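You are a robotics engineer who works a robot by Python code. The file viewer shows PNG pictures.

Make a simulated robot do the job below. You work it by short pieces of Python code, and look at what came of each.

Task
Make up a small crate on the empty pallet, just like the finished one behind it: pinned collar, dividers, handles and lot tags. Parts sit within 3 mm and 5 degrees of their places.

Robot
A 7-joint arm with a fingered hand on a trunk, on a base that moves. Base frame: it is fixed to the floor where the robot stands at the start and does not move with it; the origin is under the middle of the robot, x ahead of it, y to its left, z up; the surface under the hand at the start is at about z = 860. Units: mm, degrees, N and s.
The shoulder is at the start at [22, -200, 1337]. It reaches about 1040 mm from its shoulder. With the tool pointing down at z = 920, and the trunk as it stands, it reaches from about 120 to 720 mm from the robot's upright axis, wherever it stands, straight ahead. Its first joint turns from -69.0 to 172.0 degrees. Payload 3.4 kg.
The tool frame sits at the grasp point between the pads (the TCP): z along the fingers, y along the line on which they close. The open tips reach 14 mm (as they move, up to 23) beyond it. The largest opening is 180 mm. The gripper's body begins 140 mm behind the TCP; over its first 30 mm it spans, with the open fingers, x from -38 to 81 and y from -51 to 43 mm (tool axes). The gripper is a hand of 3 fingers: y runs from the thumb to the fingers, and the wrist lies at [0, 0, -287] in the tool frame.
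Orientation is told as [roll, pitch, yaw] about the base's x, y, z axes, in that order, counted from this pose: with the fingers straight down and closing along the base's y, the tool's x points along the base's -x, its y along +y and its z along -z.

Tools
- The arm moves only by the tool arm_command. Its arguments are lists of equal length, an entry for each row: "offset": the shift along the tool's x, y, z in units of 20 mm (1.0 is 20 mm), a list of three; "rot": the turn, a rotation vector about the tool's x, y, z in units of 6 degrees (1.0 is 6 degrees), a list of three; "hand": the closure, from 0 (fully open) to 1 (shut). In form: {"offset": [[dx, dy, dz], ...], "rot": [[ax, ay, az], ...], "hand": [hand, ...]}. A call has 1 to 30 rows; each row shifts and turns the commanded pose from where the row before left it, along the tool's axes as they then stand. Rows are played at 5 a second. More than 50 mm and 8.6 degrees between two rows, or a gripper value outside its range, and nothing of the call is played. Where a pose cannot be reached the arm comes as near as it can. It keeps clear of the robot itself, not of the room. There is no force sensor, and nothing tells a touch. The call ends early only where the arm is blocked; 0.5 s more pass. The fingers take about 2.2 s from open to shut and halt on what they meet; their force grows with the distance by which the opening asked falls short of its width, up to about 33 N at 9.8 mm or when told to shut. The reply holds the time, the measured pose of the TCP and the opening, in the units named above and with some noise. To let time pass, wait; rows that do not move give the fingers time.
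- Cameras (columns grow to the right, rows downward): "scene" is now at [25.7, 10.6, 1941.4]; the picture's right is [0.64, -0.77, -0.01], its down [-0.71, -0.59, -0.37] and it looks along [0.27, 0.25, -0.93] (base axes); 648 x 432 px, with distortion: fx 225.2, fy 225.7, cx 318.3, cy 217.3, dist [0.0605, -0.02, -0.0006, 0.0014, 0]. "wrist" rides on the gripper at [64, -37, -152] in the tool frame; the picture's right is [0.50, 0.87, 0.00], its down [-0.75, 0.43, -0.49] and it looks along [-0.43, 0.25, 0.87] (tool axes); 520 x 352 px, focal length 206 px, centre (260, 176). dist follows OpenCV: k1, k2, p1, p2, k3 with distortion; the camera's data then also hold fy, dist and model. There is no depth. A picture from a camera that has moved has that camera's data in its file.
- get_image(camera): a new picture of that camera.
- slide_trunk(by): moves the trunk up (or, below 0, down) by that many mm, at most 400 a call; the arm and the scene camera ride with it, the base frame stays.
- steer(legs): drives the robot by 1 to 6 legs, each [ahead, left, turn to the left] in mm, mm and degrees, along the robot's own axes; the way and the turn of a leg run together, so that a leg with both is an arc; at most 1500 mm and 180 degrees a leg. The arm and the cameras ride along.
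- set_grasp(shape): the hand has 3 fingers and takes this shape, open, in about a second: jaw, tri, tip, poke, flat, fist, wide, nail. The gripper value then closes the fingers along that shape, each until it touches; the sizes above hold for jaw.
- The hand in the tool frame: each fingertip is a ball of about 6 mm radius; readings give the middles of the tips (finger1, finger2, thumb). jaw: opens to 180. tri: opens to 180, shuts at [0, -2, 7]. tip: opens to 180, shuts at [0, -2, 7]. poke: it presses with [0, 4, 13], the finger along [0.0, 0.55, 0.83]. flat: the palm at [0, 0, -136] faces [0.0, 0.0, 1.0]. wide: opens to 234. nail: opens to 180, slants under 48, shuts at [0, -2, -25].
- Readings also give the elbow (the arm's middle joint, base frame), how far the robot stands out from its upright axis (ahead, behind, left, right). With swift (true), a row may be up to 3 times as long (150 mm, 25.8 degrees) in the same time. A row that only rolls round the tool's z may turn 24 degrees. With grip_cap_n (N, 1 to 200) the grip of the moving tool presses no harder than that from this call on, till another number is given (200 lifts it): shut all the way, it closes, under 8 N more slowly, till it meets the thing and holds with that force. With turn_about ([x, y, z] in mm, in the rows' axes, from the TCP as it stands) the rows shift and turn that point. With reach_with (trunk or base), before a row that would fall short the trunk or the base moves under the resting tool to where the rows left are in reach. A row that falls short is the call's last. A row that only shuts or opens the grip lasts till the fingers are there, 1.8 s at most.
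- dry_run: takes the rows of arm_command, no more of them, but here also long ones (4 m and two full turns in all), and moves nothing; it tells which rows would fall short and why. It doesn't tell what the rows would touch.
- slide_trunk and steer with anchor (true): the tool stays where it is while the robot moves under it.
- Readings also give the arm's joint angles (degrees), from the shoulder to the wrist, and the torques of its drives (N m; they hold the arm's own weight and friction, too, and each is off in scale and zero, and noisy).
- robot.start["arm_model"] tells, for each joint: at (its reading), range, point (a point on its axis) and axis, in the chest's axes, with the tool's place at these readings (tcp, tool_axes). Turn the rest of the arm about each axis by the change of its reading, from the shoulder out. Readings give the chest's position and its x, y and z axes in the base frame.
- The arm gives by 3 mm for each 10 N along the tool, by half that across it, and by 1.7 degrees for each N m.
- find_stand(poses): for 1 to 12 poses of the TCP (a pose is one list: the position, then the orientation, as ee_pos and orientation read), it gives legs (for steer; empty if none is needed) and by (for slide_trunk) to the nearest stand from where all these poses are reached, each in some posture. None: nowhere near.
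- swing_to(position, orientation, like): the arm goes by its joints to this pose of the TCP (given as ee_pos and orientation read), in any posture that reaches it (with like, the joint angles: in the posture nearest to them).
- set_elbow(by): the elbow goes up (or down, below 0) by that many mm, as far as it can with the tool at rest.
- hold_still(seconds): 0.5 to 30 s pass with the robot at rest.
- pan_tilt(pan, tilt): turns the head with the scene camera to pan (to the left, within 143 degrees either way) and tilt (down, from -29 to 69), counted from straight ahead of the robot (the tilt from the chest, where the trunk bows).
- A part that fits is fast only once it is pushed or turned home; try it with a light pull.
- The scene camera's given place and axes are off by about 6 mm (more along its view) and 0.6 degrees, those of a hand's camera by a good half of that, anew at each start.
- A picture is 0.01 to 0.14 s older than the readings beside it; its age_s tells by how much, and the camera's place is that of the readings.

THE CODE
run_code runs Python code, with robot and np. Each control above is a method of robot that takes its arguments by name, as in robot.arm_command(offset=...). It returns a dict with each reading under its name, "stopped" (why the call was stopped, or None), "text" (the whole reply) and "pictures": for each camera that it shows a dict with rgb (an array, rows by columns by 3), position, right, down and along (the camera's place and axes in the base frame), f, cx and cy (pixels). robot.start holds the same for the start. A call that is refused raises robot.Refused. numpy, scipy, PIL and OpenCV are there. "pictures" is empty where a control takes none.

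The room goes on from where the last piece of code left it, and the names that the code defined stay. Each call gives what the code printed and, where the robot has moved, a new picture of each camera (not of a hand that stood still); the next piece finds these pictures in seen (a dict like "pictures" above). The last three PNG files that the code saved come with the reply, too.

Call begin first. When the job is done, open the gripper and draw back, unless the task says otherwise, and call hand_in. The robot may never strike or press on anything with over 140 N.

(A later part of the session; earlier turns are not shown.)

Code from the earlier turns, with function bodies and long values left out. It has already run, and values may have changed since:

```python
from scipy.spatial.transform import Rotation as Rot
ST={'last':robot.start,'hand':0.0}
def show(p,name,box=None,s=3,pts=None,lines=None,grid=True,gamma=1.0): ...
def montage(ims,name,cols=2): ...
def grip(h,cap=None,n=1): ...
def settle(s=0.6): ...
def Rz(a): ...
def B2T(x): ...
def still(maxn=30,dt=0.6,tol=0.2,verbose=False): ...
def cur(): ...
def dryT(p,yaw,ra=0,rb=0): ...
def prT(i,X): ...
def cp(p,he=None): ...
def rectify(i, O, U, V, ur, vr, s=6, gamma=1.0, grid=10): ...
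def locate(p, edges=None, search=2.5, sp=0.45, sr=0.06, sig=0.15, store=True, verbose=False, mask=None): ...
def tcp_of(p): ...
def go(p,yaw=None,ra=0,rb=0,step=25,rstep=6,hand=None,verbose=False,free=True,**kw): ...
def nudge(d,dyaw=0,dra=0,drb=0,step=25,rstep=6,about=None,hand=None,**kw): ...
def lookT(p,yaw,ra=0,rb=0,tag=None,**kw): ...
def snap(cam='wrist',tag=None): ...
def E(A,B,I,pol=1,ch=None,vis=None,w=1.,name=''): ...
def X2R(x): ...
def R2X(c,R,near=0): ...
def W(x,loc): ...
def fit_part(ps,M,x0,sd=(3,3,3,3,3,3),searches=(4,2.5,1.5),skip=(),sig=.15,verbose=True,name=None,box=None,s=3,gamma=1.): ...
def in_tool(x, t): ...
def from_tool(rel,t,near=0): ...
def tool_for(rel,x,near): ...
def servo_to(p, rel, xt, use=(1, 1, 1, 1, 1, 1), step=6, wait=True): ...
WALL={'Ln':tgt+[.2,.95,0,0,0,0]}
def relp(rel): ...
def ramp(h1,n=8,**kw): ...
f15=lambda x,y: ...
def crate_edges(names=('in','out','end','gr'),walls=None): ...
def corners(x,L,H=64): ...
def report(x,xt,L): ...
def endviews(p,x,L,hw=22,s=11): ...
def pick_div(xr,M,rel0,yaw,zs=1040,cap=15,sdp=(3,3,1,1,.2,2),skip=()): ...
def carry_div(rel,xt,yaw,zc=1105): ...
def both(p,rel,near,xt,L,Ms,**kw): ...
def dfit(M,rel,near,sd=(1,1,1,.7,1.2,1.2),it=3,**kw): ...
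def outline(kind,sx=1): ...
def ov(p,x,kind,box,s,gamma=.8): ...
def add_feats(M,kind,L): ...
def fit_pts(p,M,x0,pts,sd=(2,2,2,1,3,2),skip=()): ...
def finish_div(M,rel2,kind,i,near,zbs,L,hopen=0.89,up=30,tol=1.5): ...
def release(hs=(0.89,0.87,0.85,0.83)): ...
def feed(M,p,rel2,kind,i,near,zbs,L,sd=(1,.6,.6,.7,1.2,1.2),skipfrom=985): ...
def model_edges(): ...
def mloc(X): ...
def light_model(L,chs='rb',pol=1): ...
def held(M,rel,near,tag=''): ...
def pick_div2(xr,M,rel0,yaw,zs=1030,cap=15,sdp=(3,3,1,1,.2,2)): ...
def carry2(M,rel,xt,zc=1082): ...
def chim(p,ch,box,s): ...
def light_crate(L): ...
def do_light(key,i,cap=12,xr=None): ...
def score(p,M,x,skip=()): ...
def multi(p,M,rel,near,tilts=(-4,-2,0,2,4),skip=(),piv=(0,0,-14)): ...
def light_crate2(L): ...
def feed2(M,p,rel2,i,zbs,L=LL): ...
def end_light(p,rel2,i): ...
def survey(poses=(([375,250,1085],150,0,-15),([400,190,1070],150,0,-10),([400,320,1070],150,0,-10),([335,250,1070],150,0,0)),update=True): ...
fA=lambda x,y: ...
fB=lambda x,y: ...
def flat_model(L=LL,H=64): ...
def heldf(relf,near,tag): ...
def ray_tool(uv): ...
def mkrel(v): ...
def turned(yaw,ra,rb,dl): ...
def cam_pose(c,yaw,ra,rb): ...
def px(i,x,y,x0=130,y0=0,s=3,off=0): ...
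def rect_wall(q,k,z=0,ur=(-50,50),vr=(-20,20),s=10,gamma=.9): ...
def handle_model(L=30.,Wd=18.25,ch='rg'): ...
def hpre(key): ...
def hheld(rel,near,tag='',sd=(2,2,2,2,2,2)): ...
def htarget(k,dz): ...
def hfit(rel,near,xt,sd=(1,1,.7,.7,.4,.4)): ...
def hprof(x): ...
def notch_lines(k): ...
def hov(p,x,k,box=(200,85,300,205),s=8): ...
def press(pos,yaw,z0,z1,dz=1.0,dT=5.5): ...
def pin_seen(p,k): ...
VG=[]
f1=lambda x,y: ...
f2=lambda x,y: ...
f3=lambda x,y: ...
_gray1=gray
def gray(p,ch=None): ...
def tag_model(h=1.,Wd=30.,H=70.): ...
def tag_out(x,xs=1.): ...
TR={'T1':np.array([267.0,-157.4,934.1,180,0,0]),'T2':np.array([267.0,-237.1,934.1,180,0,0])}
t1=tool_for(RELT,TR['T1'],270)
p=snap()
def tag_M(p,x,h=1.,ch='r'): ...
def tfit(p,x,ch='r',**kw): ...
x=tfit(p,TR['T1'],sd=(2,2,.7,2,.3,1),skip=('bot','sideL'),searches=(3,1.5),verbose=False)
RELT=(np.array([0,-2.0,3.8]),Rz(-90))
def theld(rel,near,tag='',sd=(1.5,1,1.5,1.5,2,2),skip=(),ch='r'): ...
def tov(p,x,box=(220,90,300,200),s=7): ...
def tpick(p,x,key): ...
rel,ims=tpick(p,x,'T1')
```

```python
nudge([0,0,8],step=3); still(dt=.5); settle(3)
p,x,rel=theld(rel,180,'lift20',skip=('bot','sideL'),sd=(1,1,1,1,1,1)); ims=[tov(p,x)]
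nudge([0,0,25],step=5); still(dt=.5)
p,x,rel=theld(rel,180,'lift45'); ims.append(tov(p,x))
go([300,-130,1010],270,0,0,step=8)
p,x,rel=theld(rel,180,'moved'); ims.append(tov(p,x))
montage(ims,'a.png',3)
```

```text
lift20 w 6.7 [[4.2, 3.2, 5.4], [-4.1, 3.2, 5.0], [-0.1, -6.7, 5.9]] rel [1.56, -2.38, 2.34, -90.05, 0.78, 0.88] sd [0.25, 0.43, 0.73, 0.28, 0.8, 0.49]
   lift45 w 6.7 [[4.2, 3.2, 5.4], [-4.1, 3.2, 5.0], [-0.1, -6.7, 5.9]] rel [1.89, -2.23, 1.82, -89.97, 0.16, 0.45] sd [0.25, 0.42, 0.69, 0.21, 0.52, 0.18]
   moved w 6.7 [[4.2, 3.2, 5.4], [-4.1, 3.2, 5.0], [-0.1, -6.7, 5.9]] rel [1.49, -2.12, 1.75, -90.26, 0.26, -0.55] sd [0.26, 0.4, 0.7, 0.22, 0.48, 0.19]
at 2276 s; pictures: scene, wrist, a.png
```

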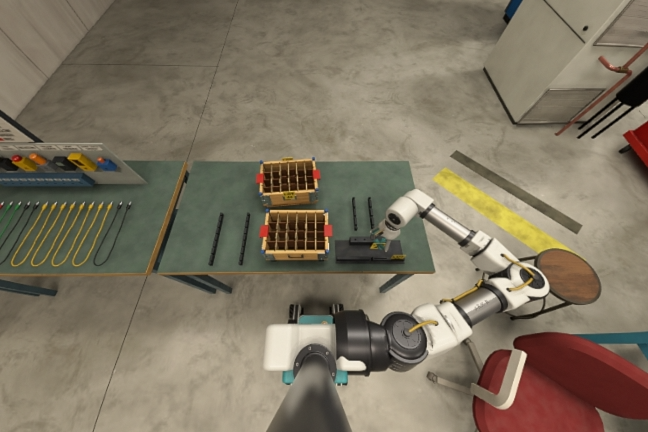

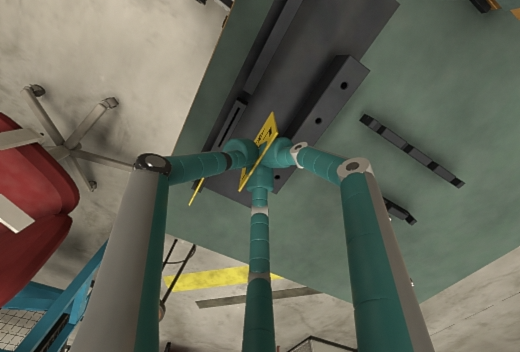

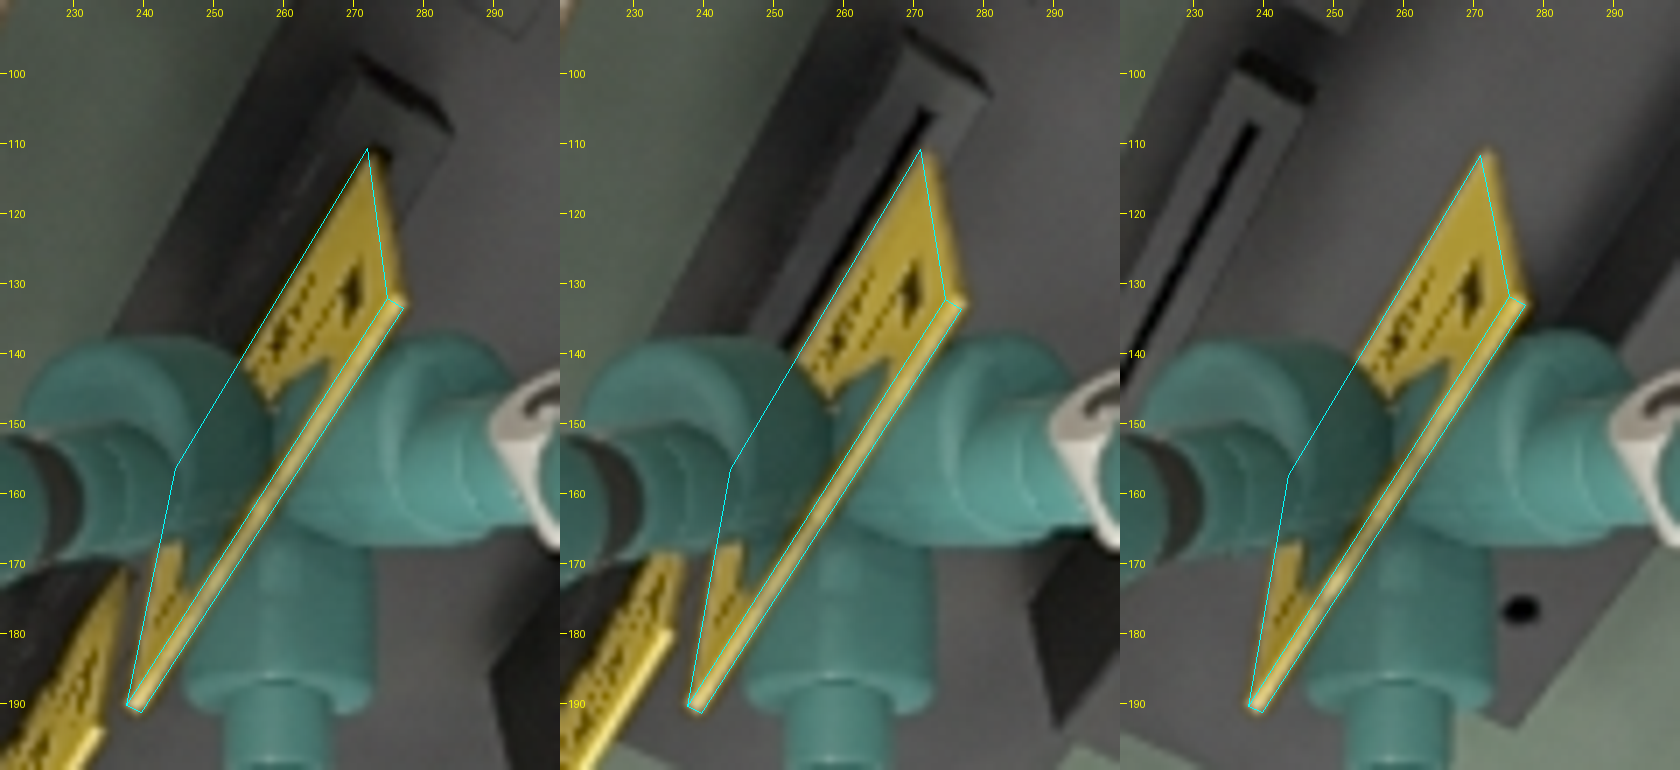

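```python
go([400,-60,1085],180,0,0,step=12,rstep=5)
go([480,10,1090],90,0,0,step=12,rstep=5,verbose=True)
p,x,r1=theld(rel,0,'table'); ims=[tov(p,x)]
relT=mkrel([1.6,-2.2,1.9,-90.1,0.2,0.0])
def ttarget(k,zb,out=0.,lean=0.,dy=0.):
    # bottom edge 'out' mm outside the slot's middle, at zb over the wall top; lean: top outward
    w=WALL[k]; yaw=(w[3]+180+90)%360-90
    R=Rz(yaw)@Rot.from_rotvec([0,np.radians(lean),0]).as_matrix()
    b=np.ravel(W(w,[-8.6-out,-dy,zb])); return R2X(b+R@[0,0,70],R,yaw)
xt=ttarget('Lf',22,3); t1=tool_for(relT,xt,90); print(xt,t1)
go(t1[:3],*t1[3:],step=12,verbose=True)
xt=ttarget('Lf',6,3); t1=tool_for(relT,xt,90); go(t1[:3],*t1[3:],step=6)
def holder_lines(k):
    L=[]
    for s in (1,-1):
        L.append(W(WALL[k],np.array([[-7,s*31.3,-18.3],[-10.3,s*31.3,-18.3],[-10.3,s*26.4,-18.3],[-12.3,s*26.4,-18.3],[-12.3,s*34.8,-18.3],[-7,s*34.8,-18.3],[-7,s*31.3,-18.3]])))
    return L
def tchk(rel,k,near,xt,box=(245,95,295,145),s=14):
    p=snap(); locate(p,crate_edges(('in','out','gr')),search=2.0); t=tcp_of(p); xa=from_tool(rel,t,near)
    cs=W(xa,np.array([[0,30,-70],[0,-30,-70]])); w=WALL[k]; c=(cs-w[:3])@X2R(w)
    print('  bottom corners: out',(-c[:,0]-8.6).round(2),'along',(c[:,1].mean()).round(2),'z',c[:,2].round(1),'lean %.2f'%np.degrees((X2R(xa)[:,2]@X2R(w))[0]*-1),'d',p['d'][:3].round(2),ST['last']['fingertips'])
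    L=[prT(p,l) for l in holder_lines(k)+[tag_out(xa)]]
    return p,xa,[show(p,None,(220,90,300,200),6.5,gamma=.8,lines=L),show(p,None,box,s,gamma=.8)]
p,xa,im=tchk(relT,'Lf',0,xt)
montage(ims+im,'a.png',3) if False else montage(im,'a.png',2)
ims[0].save('b.png')
```

```text
t 2287.4 [ 480.4   10.7 1091.1   90.     0.2   -0.1] off [ 0.4  0.7  1.1 -0.   0.2 -0.1] j [86, 38, -77, 82, -95, 100, 43]
   table w 6.7 [[4.2, 3.2, 5.4], [-4.1, 3.2, 5.0], [-0.1, -6.7, 5.9]] rel [1.19, -2.04, 0.98, -90.26, 0.27, 0.01] sd [0.31, 0.42, 1.23, 0.29, 0.51, 0.19]
[ 483.   250.5 1087.4   -0.2    0.     0. ] [ 480.8  248.9 1085.5   89.9   -0.    -0.2]
t 2293.6 [ 479.8  249.5 1087.2   90.1    0.1   -0.3] off [-1.1  0.6  1.7  0.2  0.1 -0.1] j [88, 8, -79, 65, -98, 98, 56]
  bottom corners: out [3.2 3.3] along -1.23 z [5.9 5.9] lean -0.18 d [ 0.5 -0.3  0.4] [[4.2, 3.2, 5.4], [-4.1, 3.2, 5.0], [-0.1, -6.7, 5.9]]
at 2296 s; pictures: scene, wrist, a.png, b.png
```

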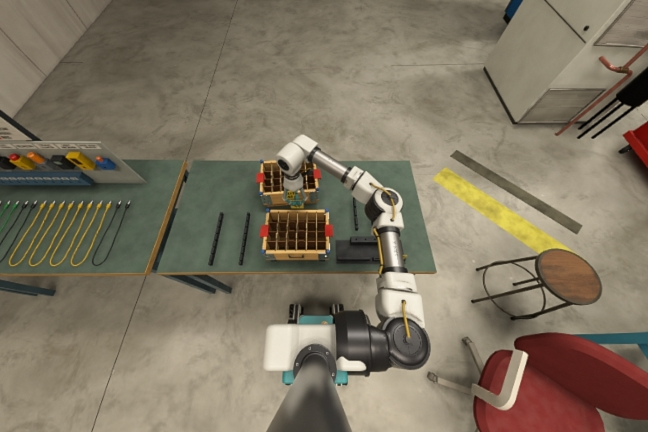

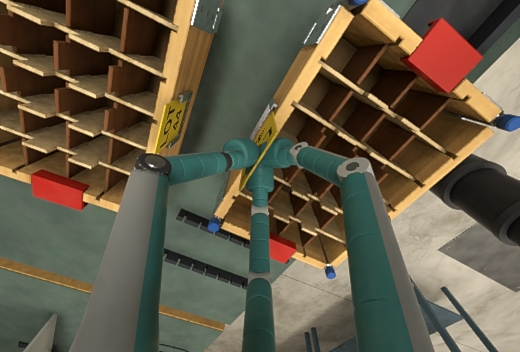

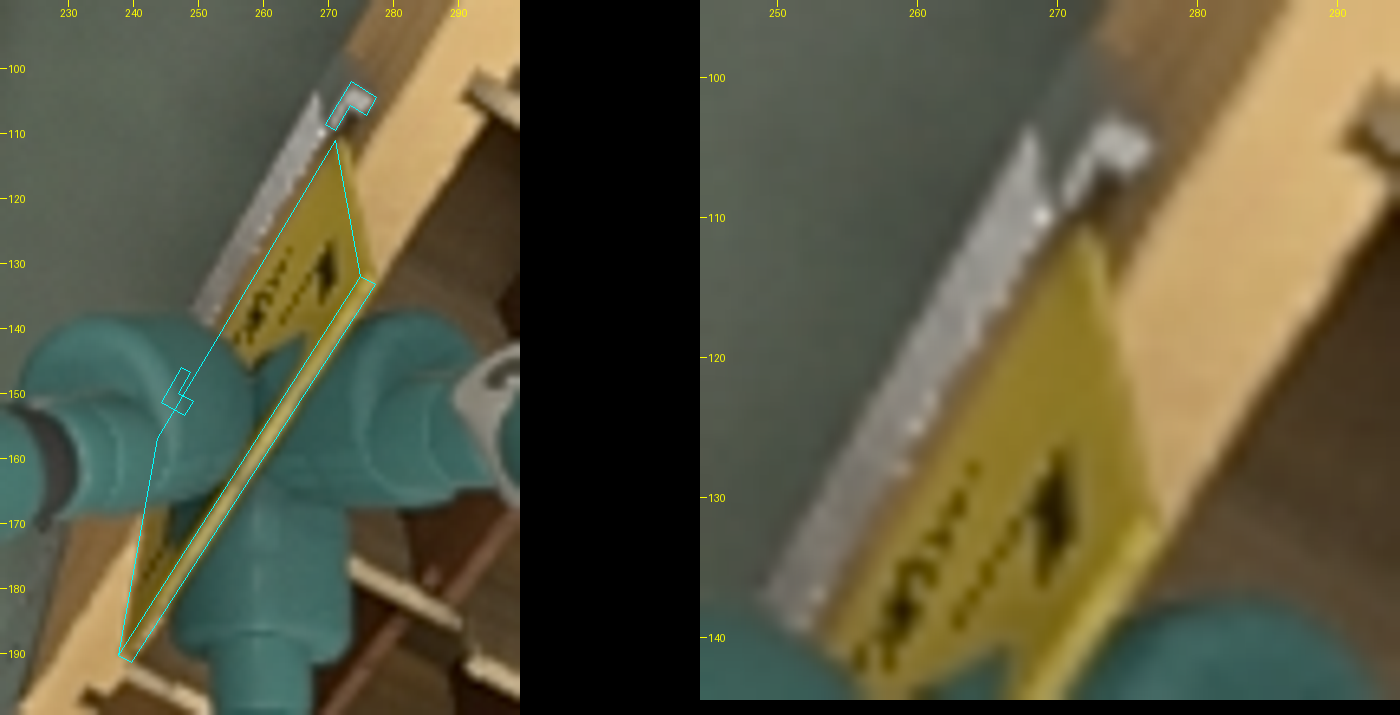

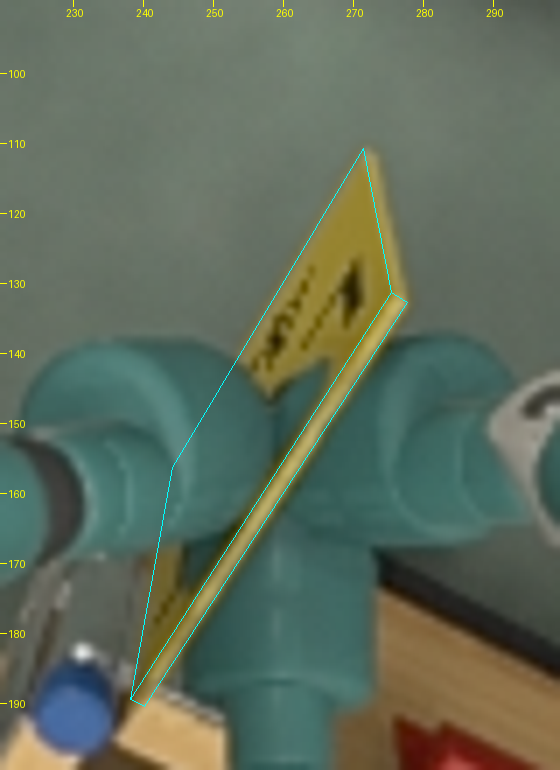

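```python
relT=mkrel([1.45,-2.15,1.5,-90.15,0.22,0.0])
xt=ttarget('Lf',-8,1.5,lean=2); d=servo_to(p,relT,xt,use=(1,1,1,.8,1,1),step=4); print(d)
p,xa,im=tchk(relT,'Lf',0,xt); montage(im,'b.png',2)
xt=ttarget('Lf',-15,-0.7,lean=2); d=servo_to(p,relT,xt,use=(.9,.8,1,.7,.7,.7),step=2.5); print(d)
p,xa,im=tchk(relT,'Lf',0,xt); montage(im,'a.png',2)
```

```text
[  0.8  -1.  -13.5   0.   -0.1   2.1]
  bottom corners: out [1.2 1.2] along 0.7 z [-7.7 -7.5] lean 2.15 d [-0.3 -0.6  0.5] [[4.2, 3.2, 5.4], [-4.1, 3.2, 5.0], [-0.1, -6.7, 5.9]]
[-2.   0.4 -7.4 -0.   0.1 -0.1]
  bottom corners: out [-0.7 -0.7] along 0.25 z [-15.4 -15.3] lean 2.13 d [-0.1  0.2  0.4] [[4.2, 3.2, 5.4], [-4.1, 3.2, 5.0], [-0.1, -6.7, 5.9]]
at 2300 s; pictures: scene, wrist, b.png, a.png
```

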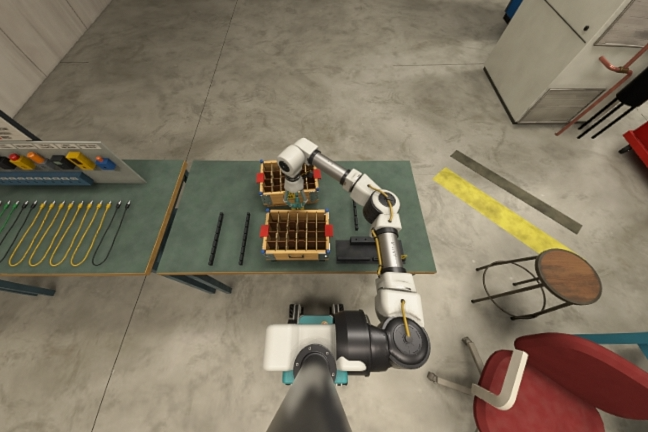

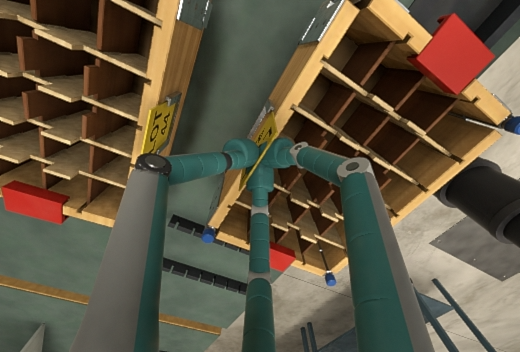

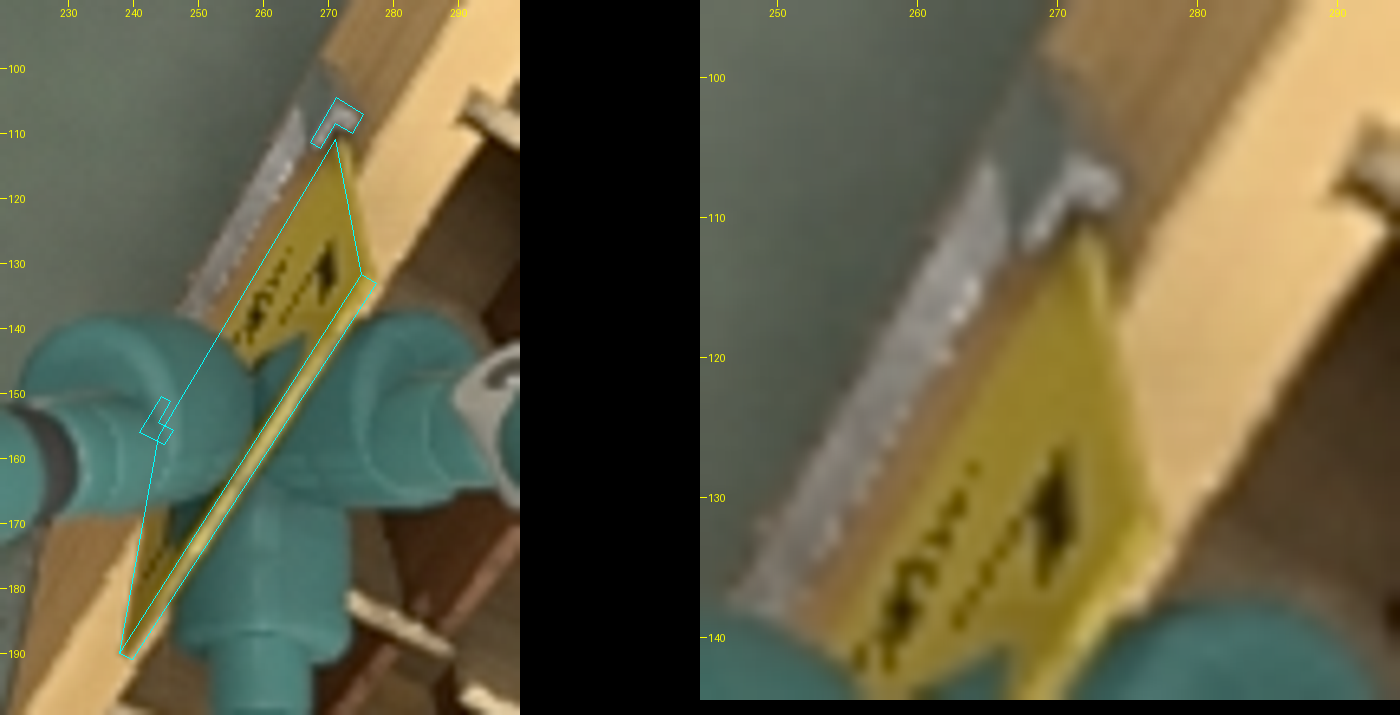

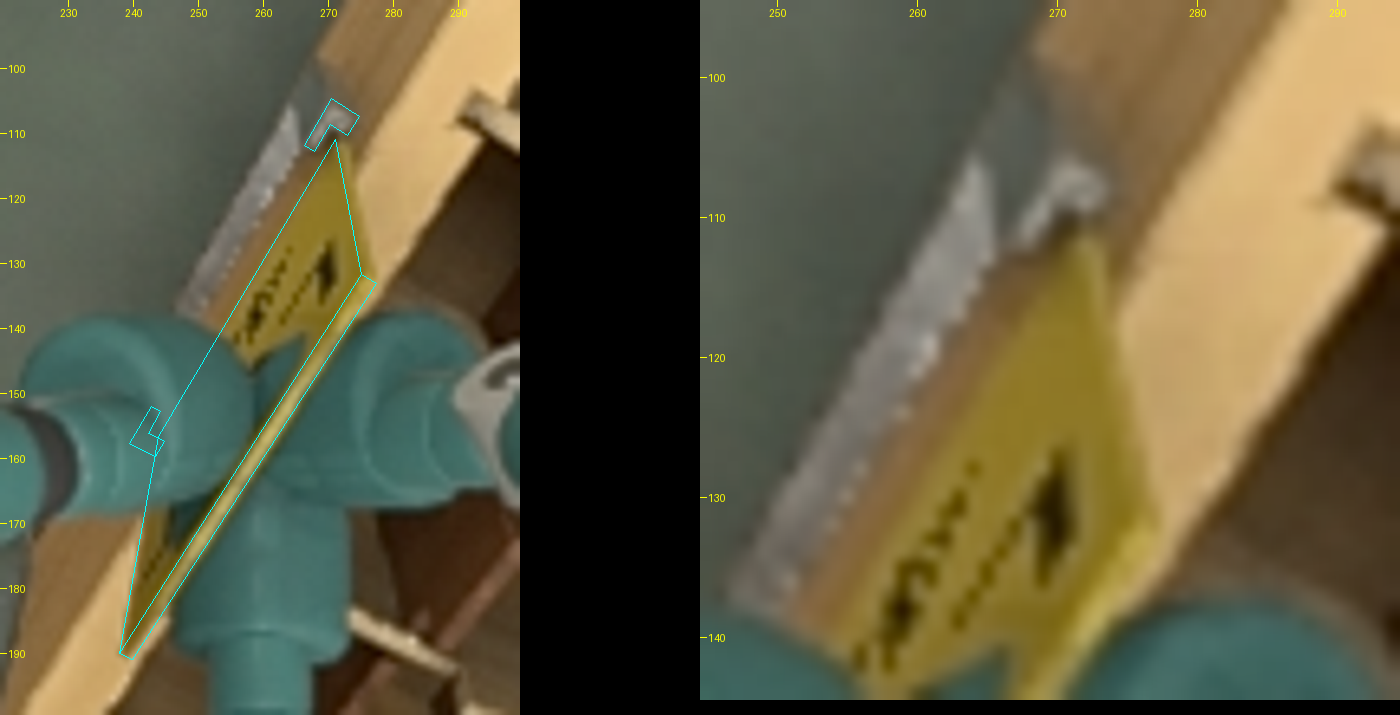

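```python
ims=[im[0]]
xt=ttarget('Lf',-22,-0.6,lean=1.8); d=servo_to(p,relT,xt,use=(.5,.5,1,.5,.7,.7),step=2); print(d)
p,xa,im=tchk(relT,'Lf',0,xt); print(ST['last']['joint torques'])
montage(im,'a.png',2)
```

```text
[-0.2  0.  -6.7  0.   0.1 -0.3]
  bottom corners: out [0.1 0.1] along 0.43 z [-21.3 -21.2] lean 1.75 d [0.2 0.3 0.4] [[4.2, 3.2, 5.4], [-4.1, 3.2, 5.0], [-0.1, -6.7, 5.9]]
[34.0, 0.05, 6.82, 3.27, 0.67, 0.03, 0.08]
at 2303 s; pictures: scene, wrist, a.png
```

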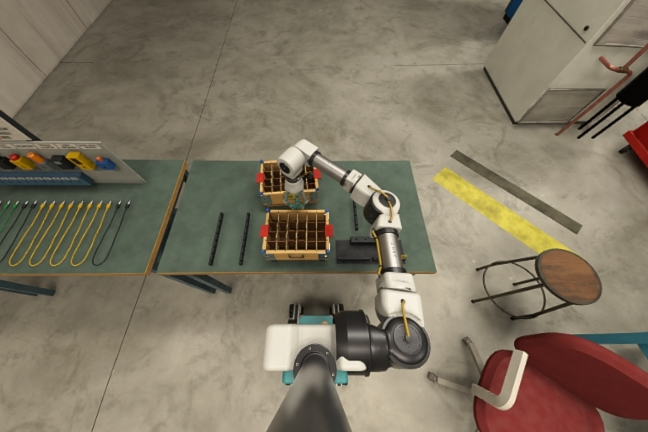

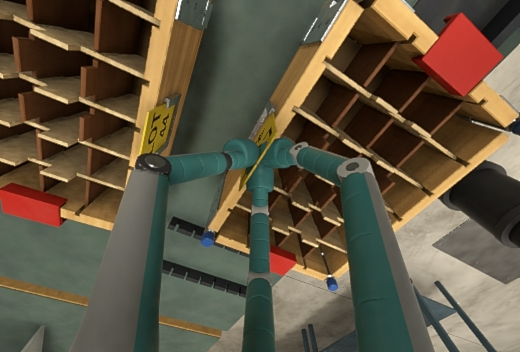

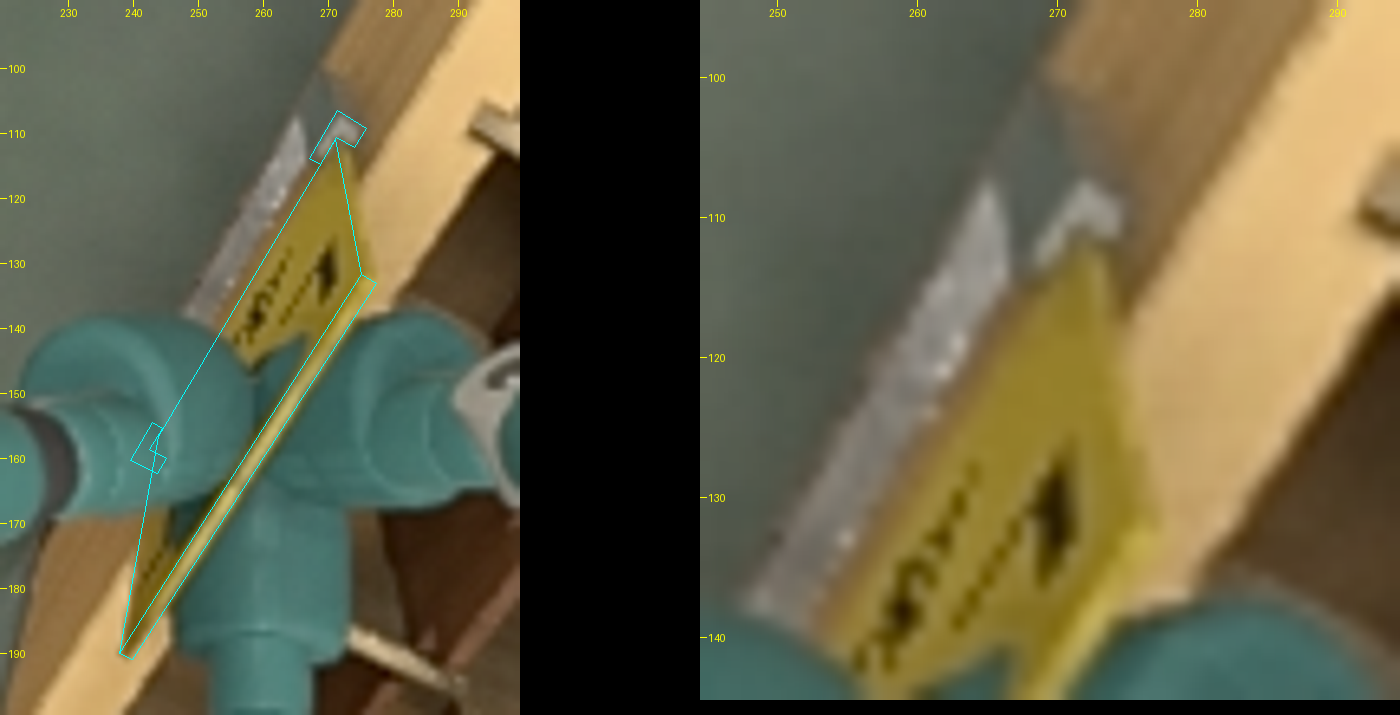

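```python
ims=[]
for zb,ln in ((-29,0.8),(-40,0.3),(-49.5,0.2)):
    xt=ttarget('Lf',zb,-0.1,lean=ln); d=servo_to(p,relT,xt,use=(.7,.6,1,.5,.7,.9),step=2.5); print(d)
    p,xa,im=tchk(relT,'Lf',0,xt); print(ST['last']['joint torques'],cur()); ims.append(im[0])
montage(ims,'a.png',3)
```

```text
[-0.9  0.2 -7.8  0.   0.1 -0.9]
  bottom corners: out [0.2 0.2] along 0.24 z [-29.4 -29.4] lean 0.80 d [ 0.2 -0.2  0.3] [[4.2, 3.2, 5.4], [-4.1, 3.2, 5.0], [-0.1, -6.7, 5.9]]
[34.69, -0.11, 6.86, 3.42, 0.65, 0.05, -0.01] [ 479.2  249.1 1035.1   90.    -0.     0.6]
[ -0.7   0.1 -10.6  -0.    0.   -0.5]
  bottom corners: out [-1. -1.] along 0.21 z [-40.8 -40.9] lean 0.41 d [ 0.   0.1 -0.1] [[4.2, 3.2, 5.4], [-4.1, 3.2, 5.0], [-0.1, -6.7, 5.9]]
[34.26, 0.04, 6.68, 3.11, 0.63, 0.02, 0.03] [ 477.6  249.4 1022.9   89.9    0.1    0.2]
[ 0.4  0.2 -8.7  0.  -0.1 -0.2]
  bottom corners: out [-0. -0.] along 0.26 z [-49.3 -49.4] lean 0.43 d [-0.4 -0.   0.2] [[4.2, 3.2, 5.4], [-4.1, 3.2, 5.0], [-0.1, -6.7, 5.9]]
[34.69, -0.4, 6.45, 3.68, 0.62, 0.0, 0.04] [ 479.2  248.2 1014.7   89.9    0.1    0.2]
at 2309 s; pictures: scene, wrist, a.png
```

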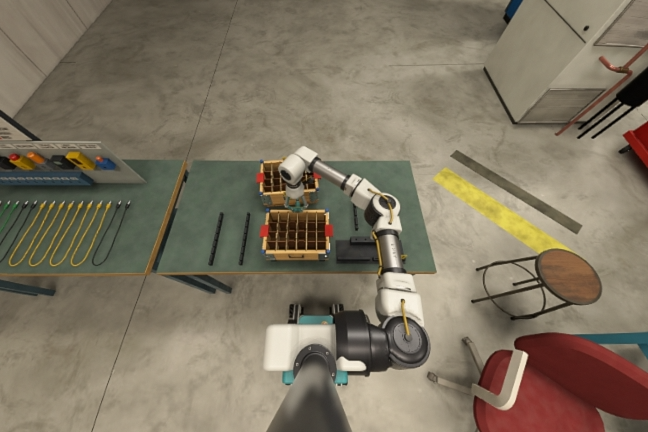

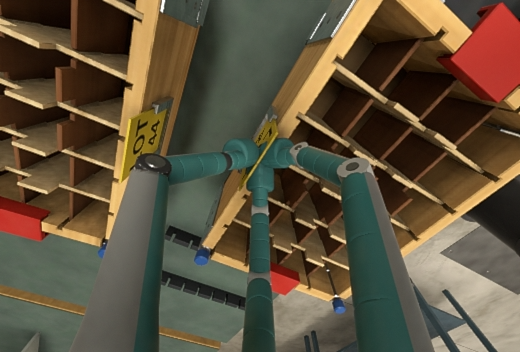

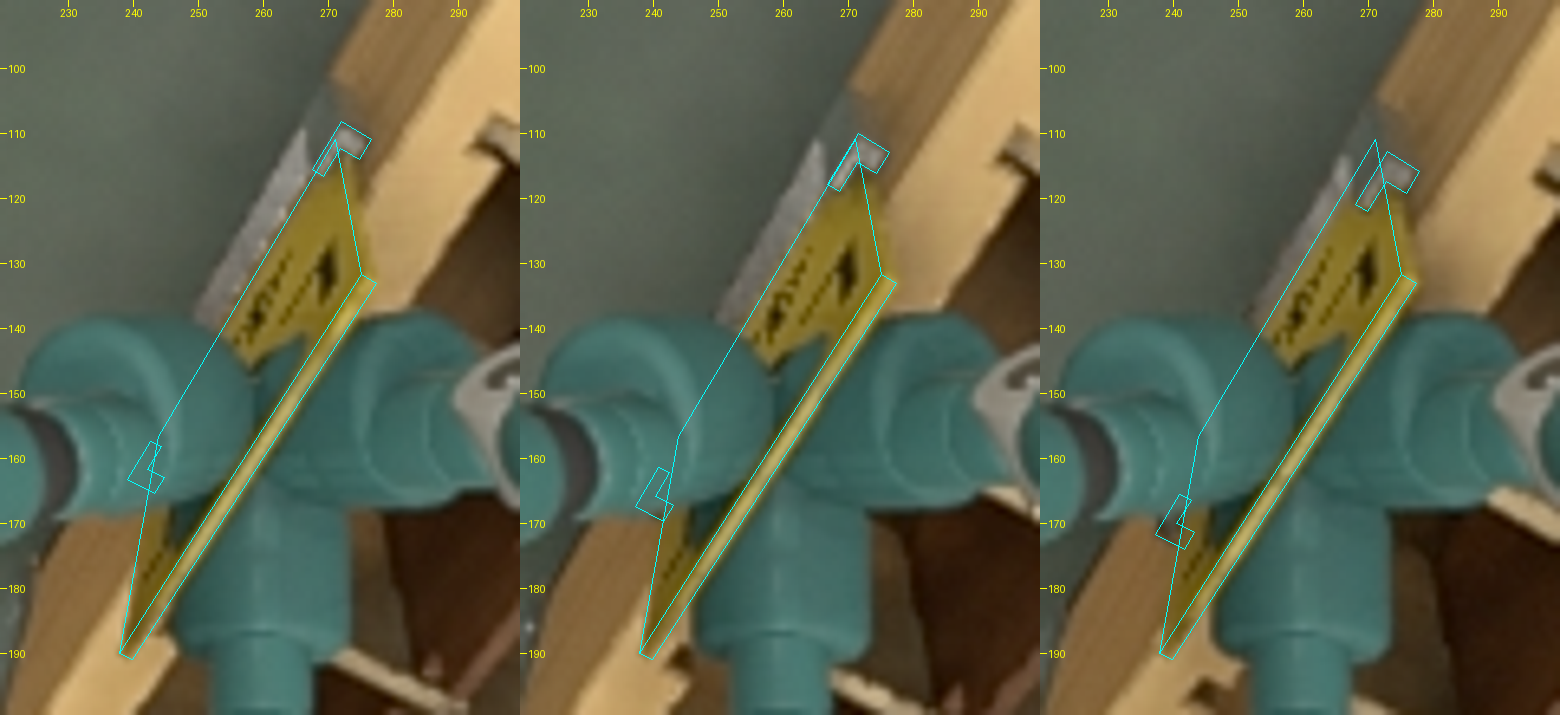

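```python
nudge([0,0,-2.0],step=1); still(dt=.5); print(cur(),ST['last']['joint torques'])
release((0.88,0.86,0.84,0.82)); nudge([0,0,24],step=6); still(dt=.5)
grip(0.6); settle(1)
p=snap(); locate(p,crate_edges(('in','out','gr')),search=2.0)
xs=ttarget('Lf',-51.2)
montage([show(p,None,(220,90,300,200),7,gamma=.8,lines=[prT(p,l) for l in holder_lines('Lf')+[tag_out(xs)]]),show(p,None,(220,90,300,200),7,gamma=.8)],'a.png',2)
q=lookT([450,250,1045],150,0,12,tag='far tag',step=10); locate(q,crate_edges(('in','out','gr')),search=2.0)
w=WALL['Lf']; R=X2R(w)
rectify(q,np.ravel(W(w,[-9.6,0,0])),-R[:,1],[0,0,1],(-60,60),(-65,30),s=7,gamma=.8).save('b.png')
```

```text
[ 478.7  247.8 1013.3   89.9    0.1    0.2] [34.63, -0.65, 6.55, 3.87, 0.62, 0.02, 0.06]
0.88 w 21.9 tips [[15.2, 7.5, 6.9], [-15.1, 8.5, 6.5], [0.0, -16.7, 7.4]]
576 far tag t 2321.1 [ 450.4  248.  1044.6  149.9   -0.3   11.9] j [84, 5, -81, 56, -91, 101, -8]
at 2321 s; pictures: scene, wrist, a.png, b.png
```

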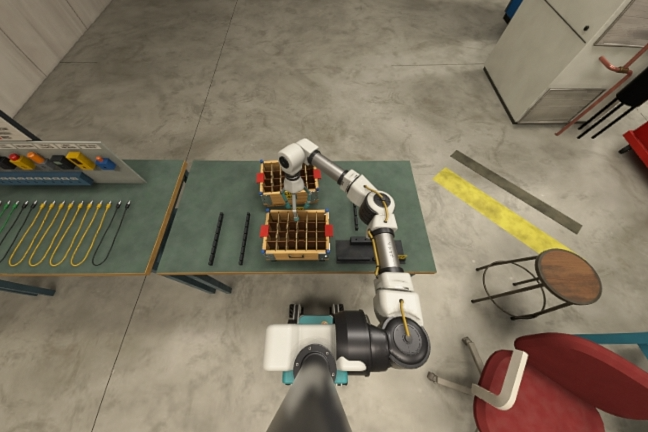

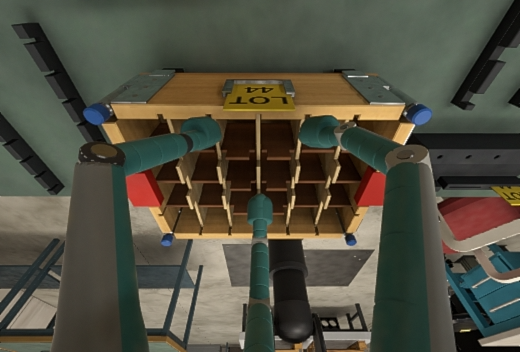

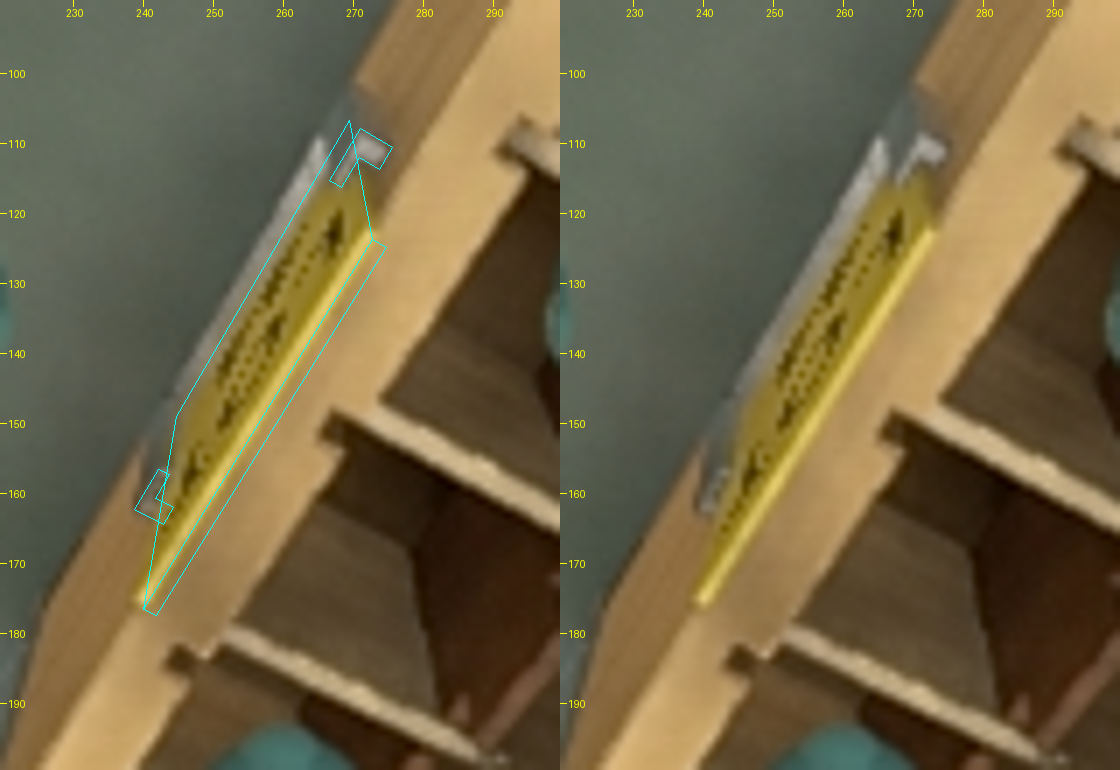

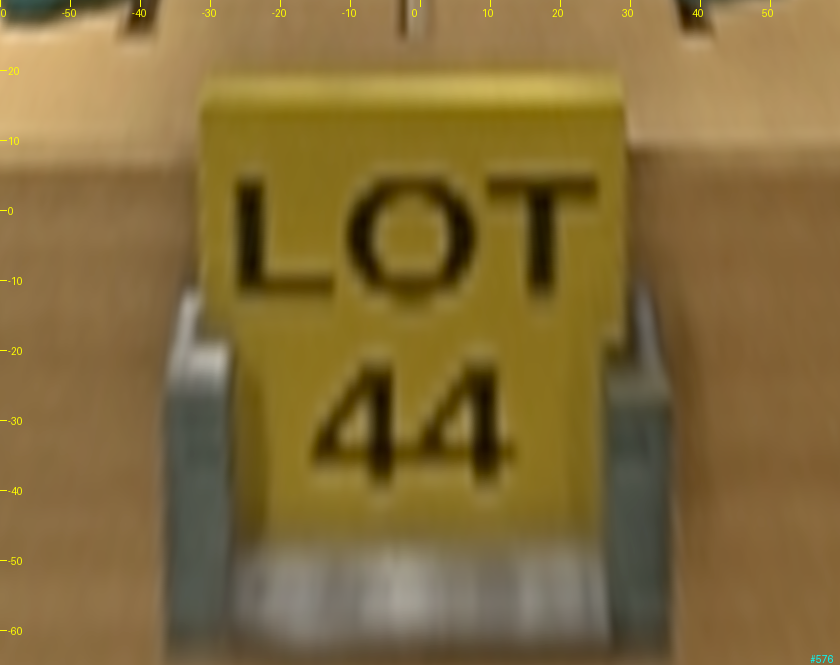

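```python
go([450,230,1075],150,0,0,step=12)
grip(0.87)
t1=tool_for(RELT,TR['T2'],270)
go([330,-100,1070],220,0,0,step=25,rstep=8)
print(dryT(t1[:3],*t1[3:]))
go([t1[0],t1[1],1010],270,0,0,step=20,rstep=8,verbose=True); print(B2T(np.array(ST['last']['elbow'])))
go([t1[0],t1[1],962],270,0,0,step=12,verbose=True); print(B2T(np.array(ST['last']['elbow'])))
p=snap(); x=tfit(p,TR['T2'],sd=(2,2,.7,2,.3,1),skip=('bot','sideL'),searches=(3,1.5)); print(relp(in_tool(x,tcp_of(p))))
tov(p,x).save('a.png')
```

```text
every row is in reach
t 2333.3 [ 269.2 -238.1 1012.1  269.9   -0.1    0.2] off [ 0.2 -1.   2.1 -0.1 -0.1  0.2] j [73, 88, -78, 115, -93, 86, -153]
[ -34.2 -422.4 1332. ]
t 2336.3 [ 268.6 -239.3  963.1  270.    -0.1    0.1] off [-0.4 -2.2  1.1 -0.  -0.1  0.1] j [69, 86, -81, 114, -97, 79, -152]
[ -23.3 -423.2 1323.6]
[-0.47, -1.77, -29.75, -89.69, -0.17, 0.14]
at 2336 s; pictures: scene, wrist, a.png
```

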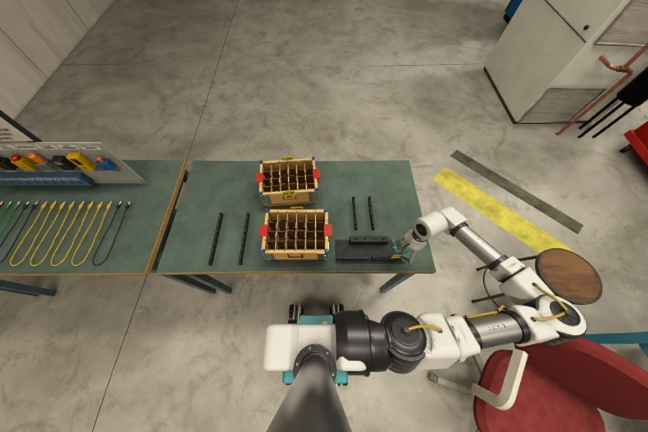

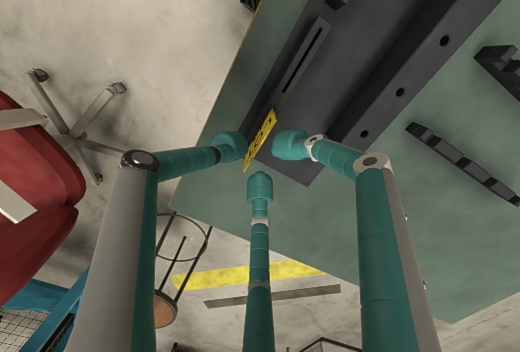

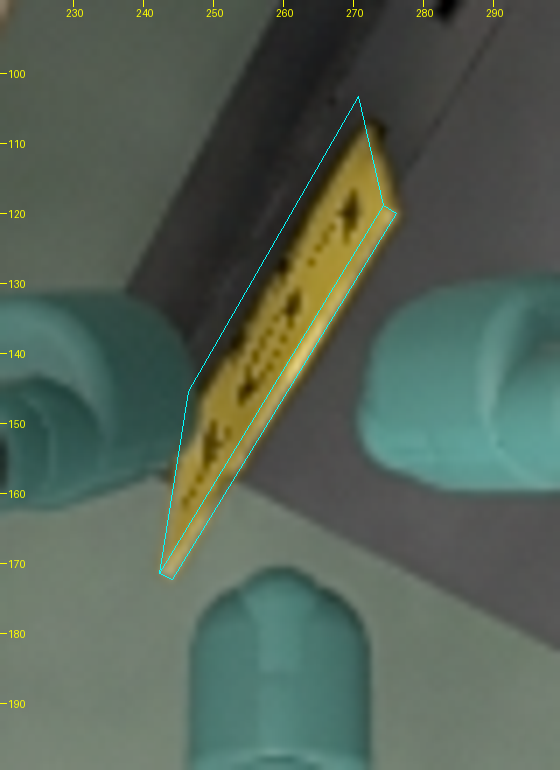

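```python
RELT=(np.array([0,-2.0,4.3]),Rz(-90))
rel,ims=tpick(p,x,'T2')
if ST['last']['grip_width']>3 and rel[0][2]>0.5:
    nudge([0,0,33],step=5); still(dt=.5)
    p,x,rel=theld(rel,180,'lift45'); 
    go([300,-170,1010],270,0,0,step=8)
    p,x,rel=theld(rel,180,'moved'); ims.append(tov(p,x))
montage(ims,'a.png',3)
```

```text
mid [0.34, -1.6, -10.29, -90.29, 0.16, 0.2]
down [1.83, -1.58, 2.54, -89.99, 0.0, 0.31] [ 268.  -237.   929.9  270.2   -0.1   -0. ]
down2 [0.78, -1.4, 2.28, -89.94, -0.12, 0.32] [ 268.2 -238.5  929.2  270.2   -0.1   -0. ]
   grip w 8.8 [[4.7, 2.8, 5.5], [-5.4, 3.8, 4.6], [0.3, -7.8, 5.1]] rel [1.13, -1.7, 2.54, -89.35, 0.34, 0.42] sd [0.22, 0.38, 0.58, 0.26, 0.73, 0.39]
   lift12 w 7.1 [[4.8, 3.5, 5.8], [-5.4, 3.8, 4.6], [-0.5, -6.9, 5.5]] rel [1.09, -2.19, 2.43, -89.58, 0.58, 0.47] sd [0.35, 0.54, 0.79, 0.36, 0.82, 0.54]
   lift45 w 6.8 [[4.5, 1.7, 6.0], [-4.6, 2.0, 4.9], [-0.6, -7.5, 6.2]] rel [0.77, -3.04, 2.15, -88.4, 1.7, -1.5] sd [0.26, 0.43, 0.71, 0.23, 0.5, 0.19]
   moved w 6.7 [[4.5, 1.7, 6.0], [-4.6, 2.0, 4.9], [-0.6, -7.5, 6.2]] rel [0.83, -2.98, 1.67, -88.38, 1.99, -2.13] sd [0.26, 0.46, 0.72, 0.23, 0.54, 0.19]
at 2354 s; pictures: scene, wrist, a.png
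```

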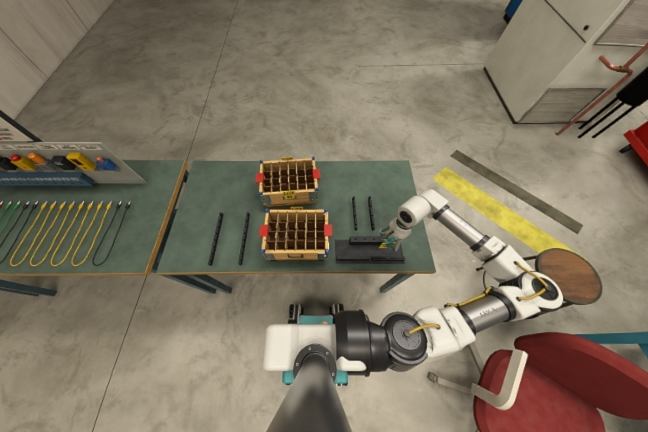

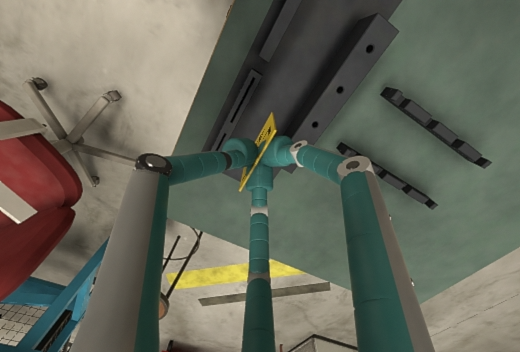

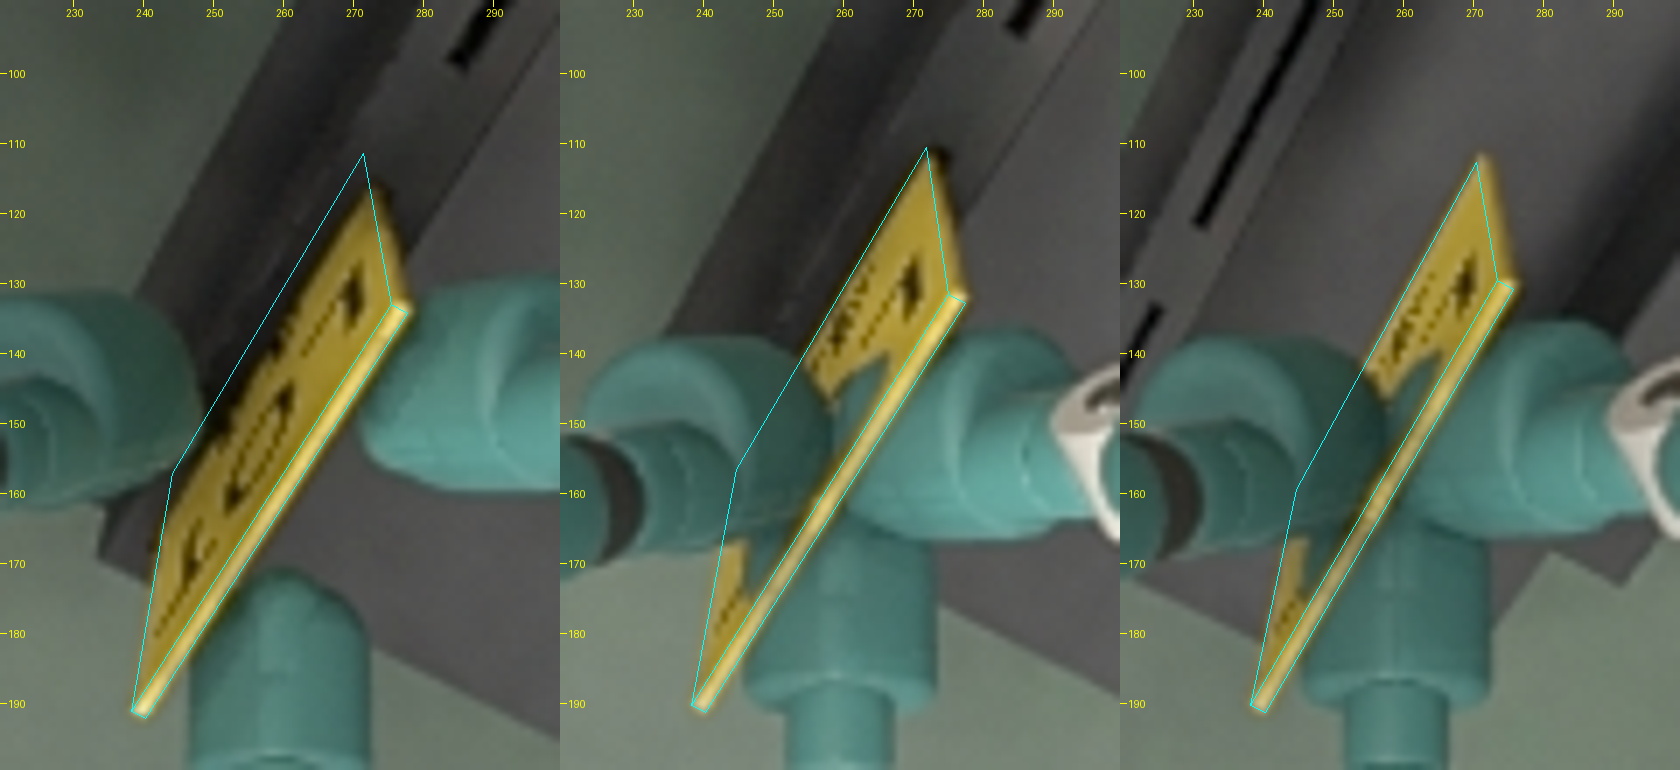

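```python
go([300,-60,1090],270,0,0,step=12)
p,x,r1=theld(rel,180,'mat'); tov(p,x).save('b.png')
v=np.mean([relp(r1),relp(rel),[0.77,-3.04,2.15,-88.4,1.7,-1.5]],0); relT=mkrel(v); print(v)
def ttarget(k,zb,out=0.,lean=0.,dy=0.):
    w=WALL[k]; yaw=(w[3]+180+90)%360-90
    R=Rz(yaw)@Rot.from_rotvec([0,np.radians(lean),0]).as_matrix()
    b=np.ravel(W(w,[-8.6-out,-dy,zb])); return R2X(b+R@[0,0,70],R,yaw)
xt=ttarget('Ln',26,3); t1=tool_for(relT,xt,270); print(xt,t1)
go([300,250,1092],270,0,0,step=12)
go(t1[:3],*t1[3:],step=10,verbose=True)
xt=ttarget('Ln',6,3); t1=tool_for(relT,xt,270); go(t1[:3],*t1[3:],step=6)
p,xa,im=tchk(relT,'Ln',180,xt); montage(im,'a.png',2)
```

```text
mat w 7.2 [[4.4, 0.4, 5.5], [-4.6, 2.0, 4.9], [-0.6, -7.5, 6.2]] rel [0.33, -3.36, 2.87, -88.4, 1.88, -1.03] sd [0.27, 0.46, 0.73, 0.22, 0.57, 0.2]
[  0.6  -3.1   2.2 -88.4   1.9  -1.6]
[ 253.2  250.6 1091.4  179.9    0.     0. ] [ 256.3  251.2 1089.1  268.3    1.6    1.8]
t 2367.7 [ 255.   250.5 1089.3  268.3    1.4    1.8] off [-1.2 -0.7  0.2  0.  -0.3 -0. ] j [90, 14, -82, 106, -87, 97, -87]
  bottom corners: out [2.9 2.8] along 0.51 z [6.6 6.3] lean 0.12 d [ 0.3 -0.   0.4] [[4.4, 0.4, 5.5], [-4.1, 1.2, 4.8], [-0.6, -7.5, 6.2]]
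at 2370 s; pictures: scene, wrist, b.png, a.png
```

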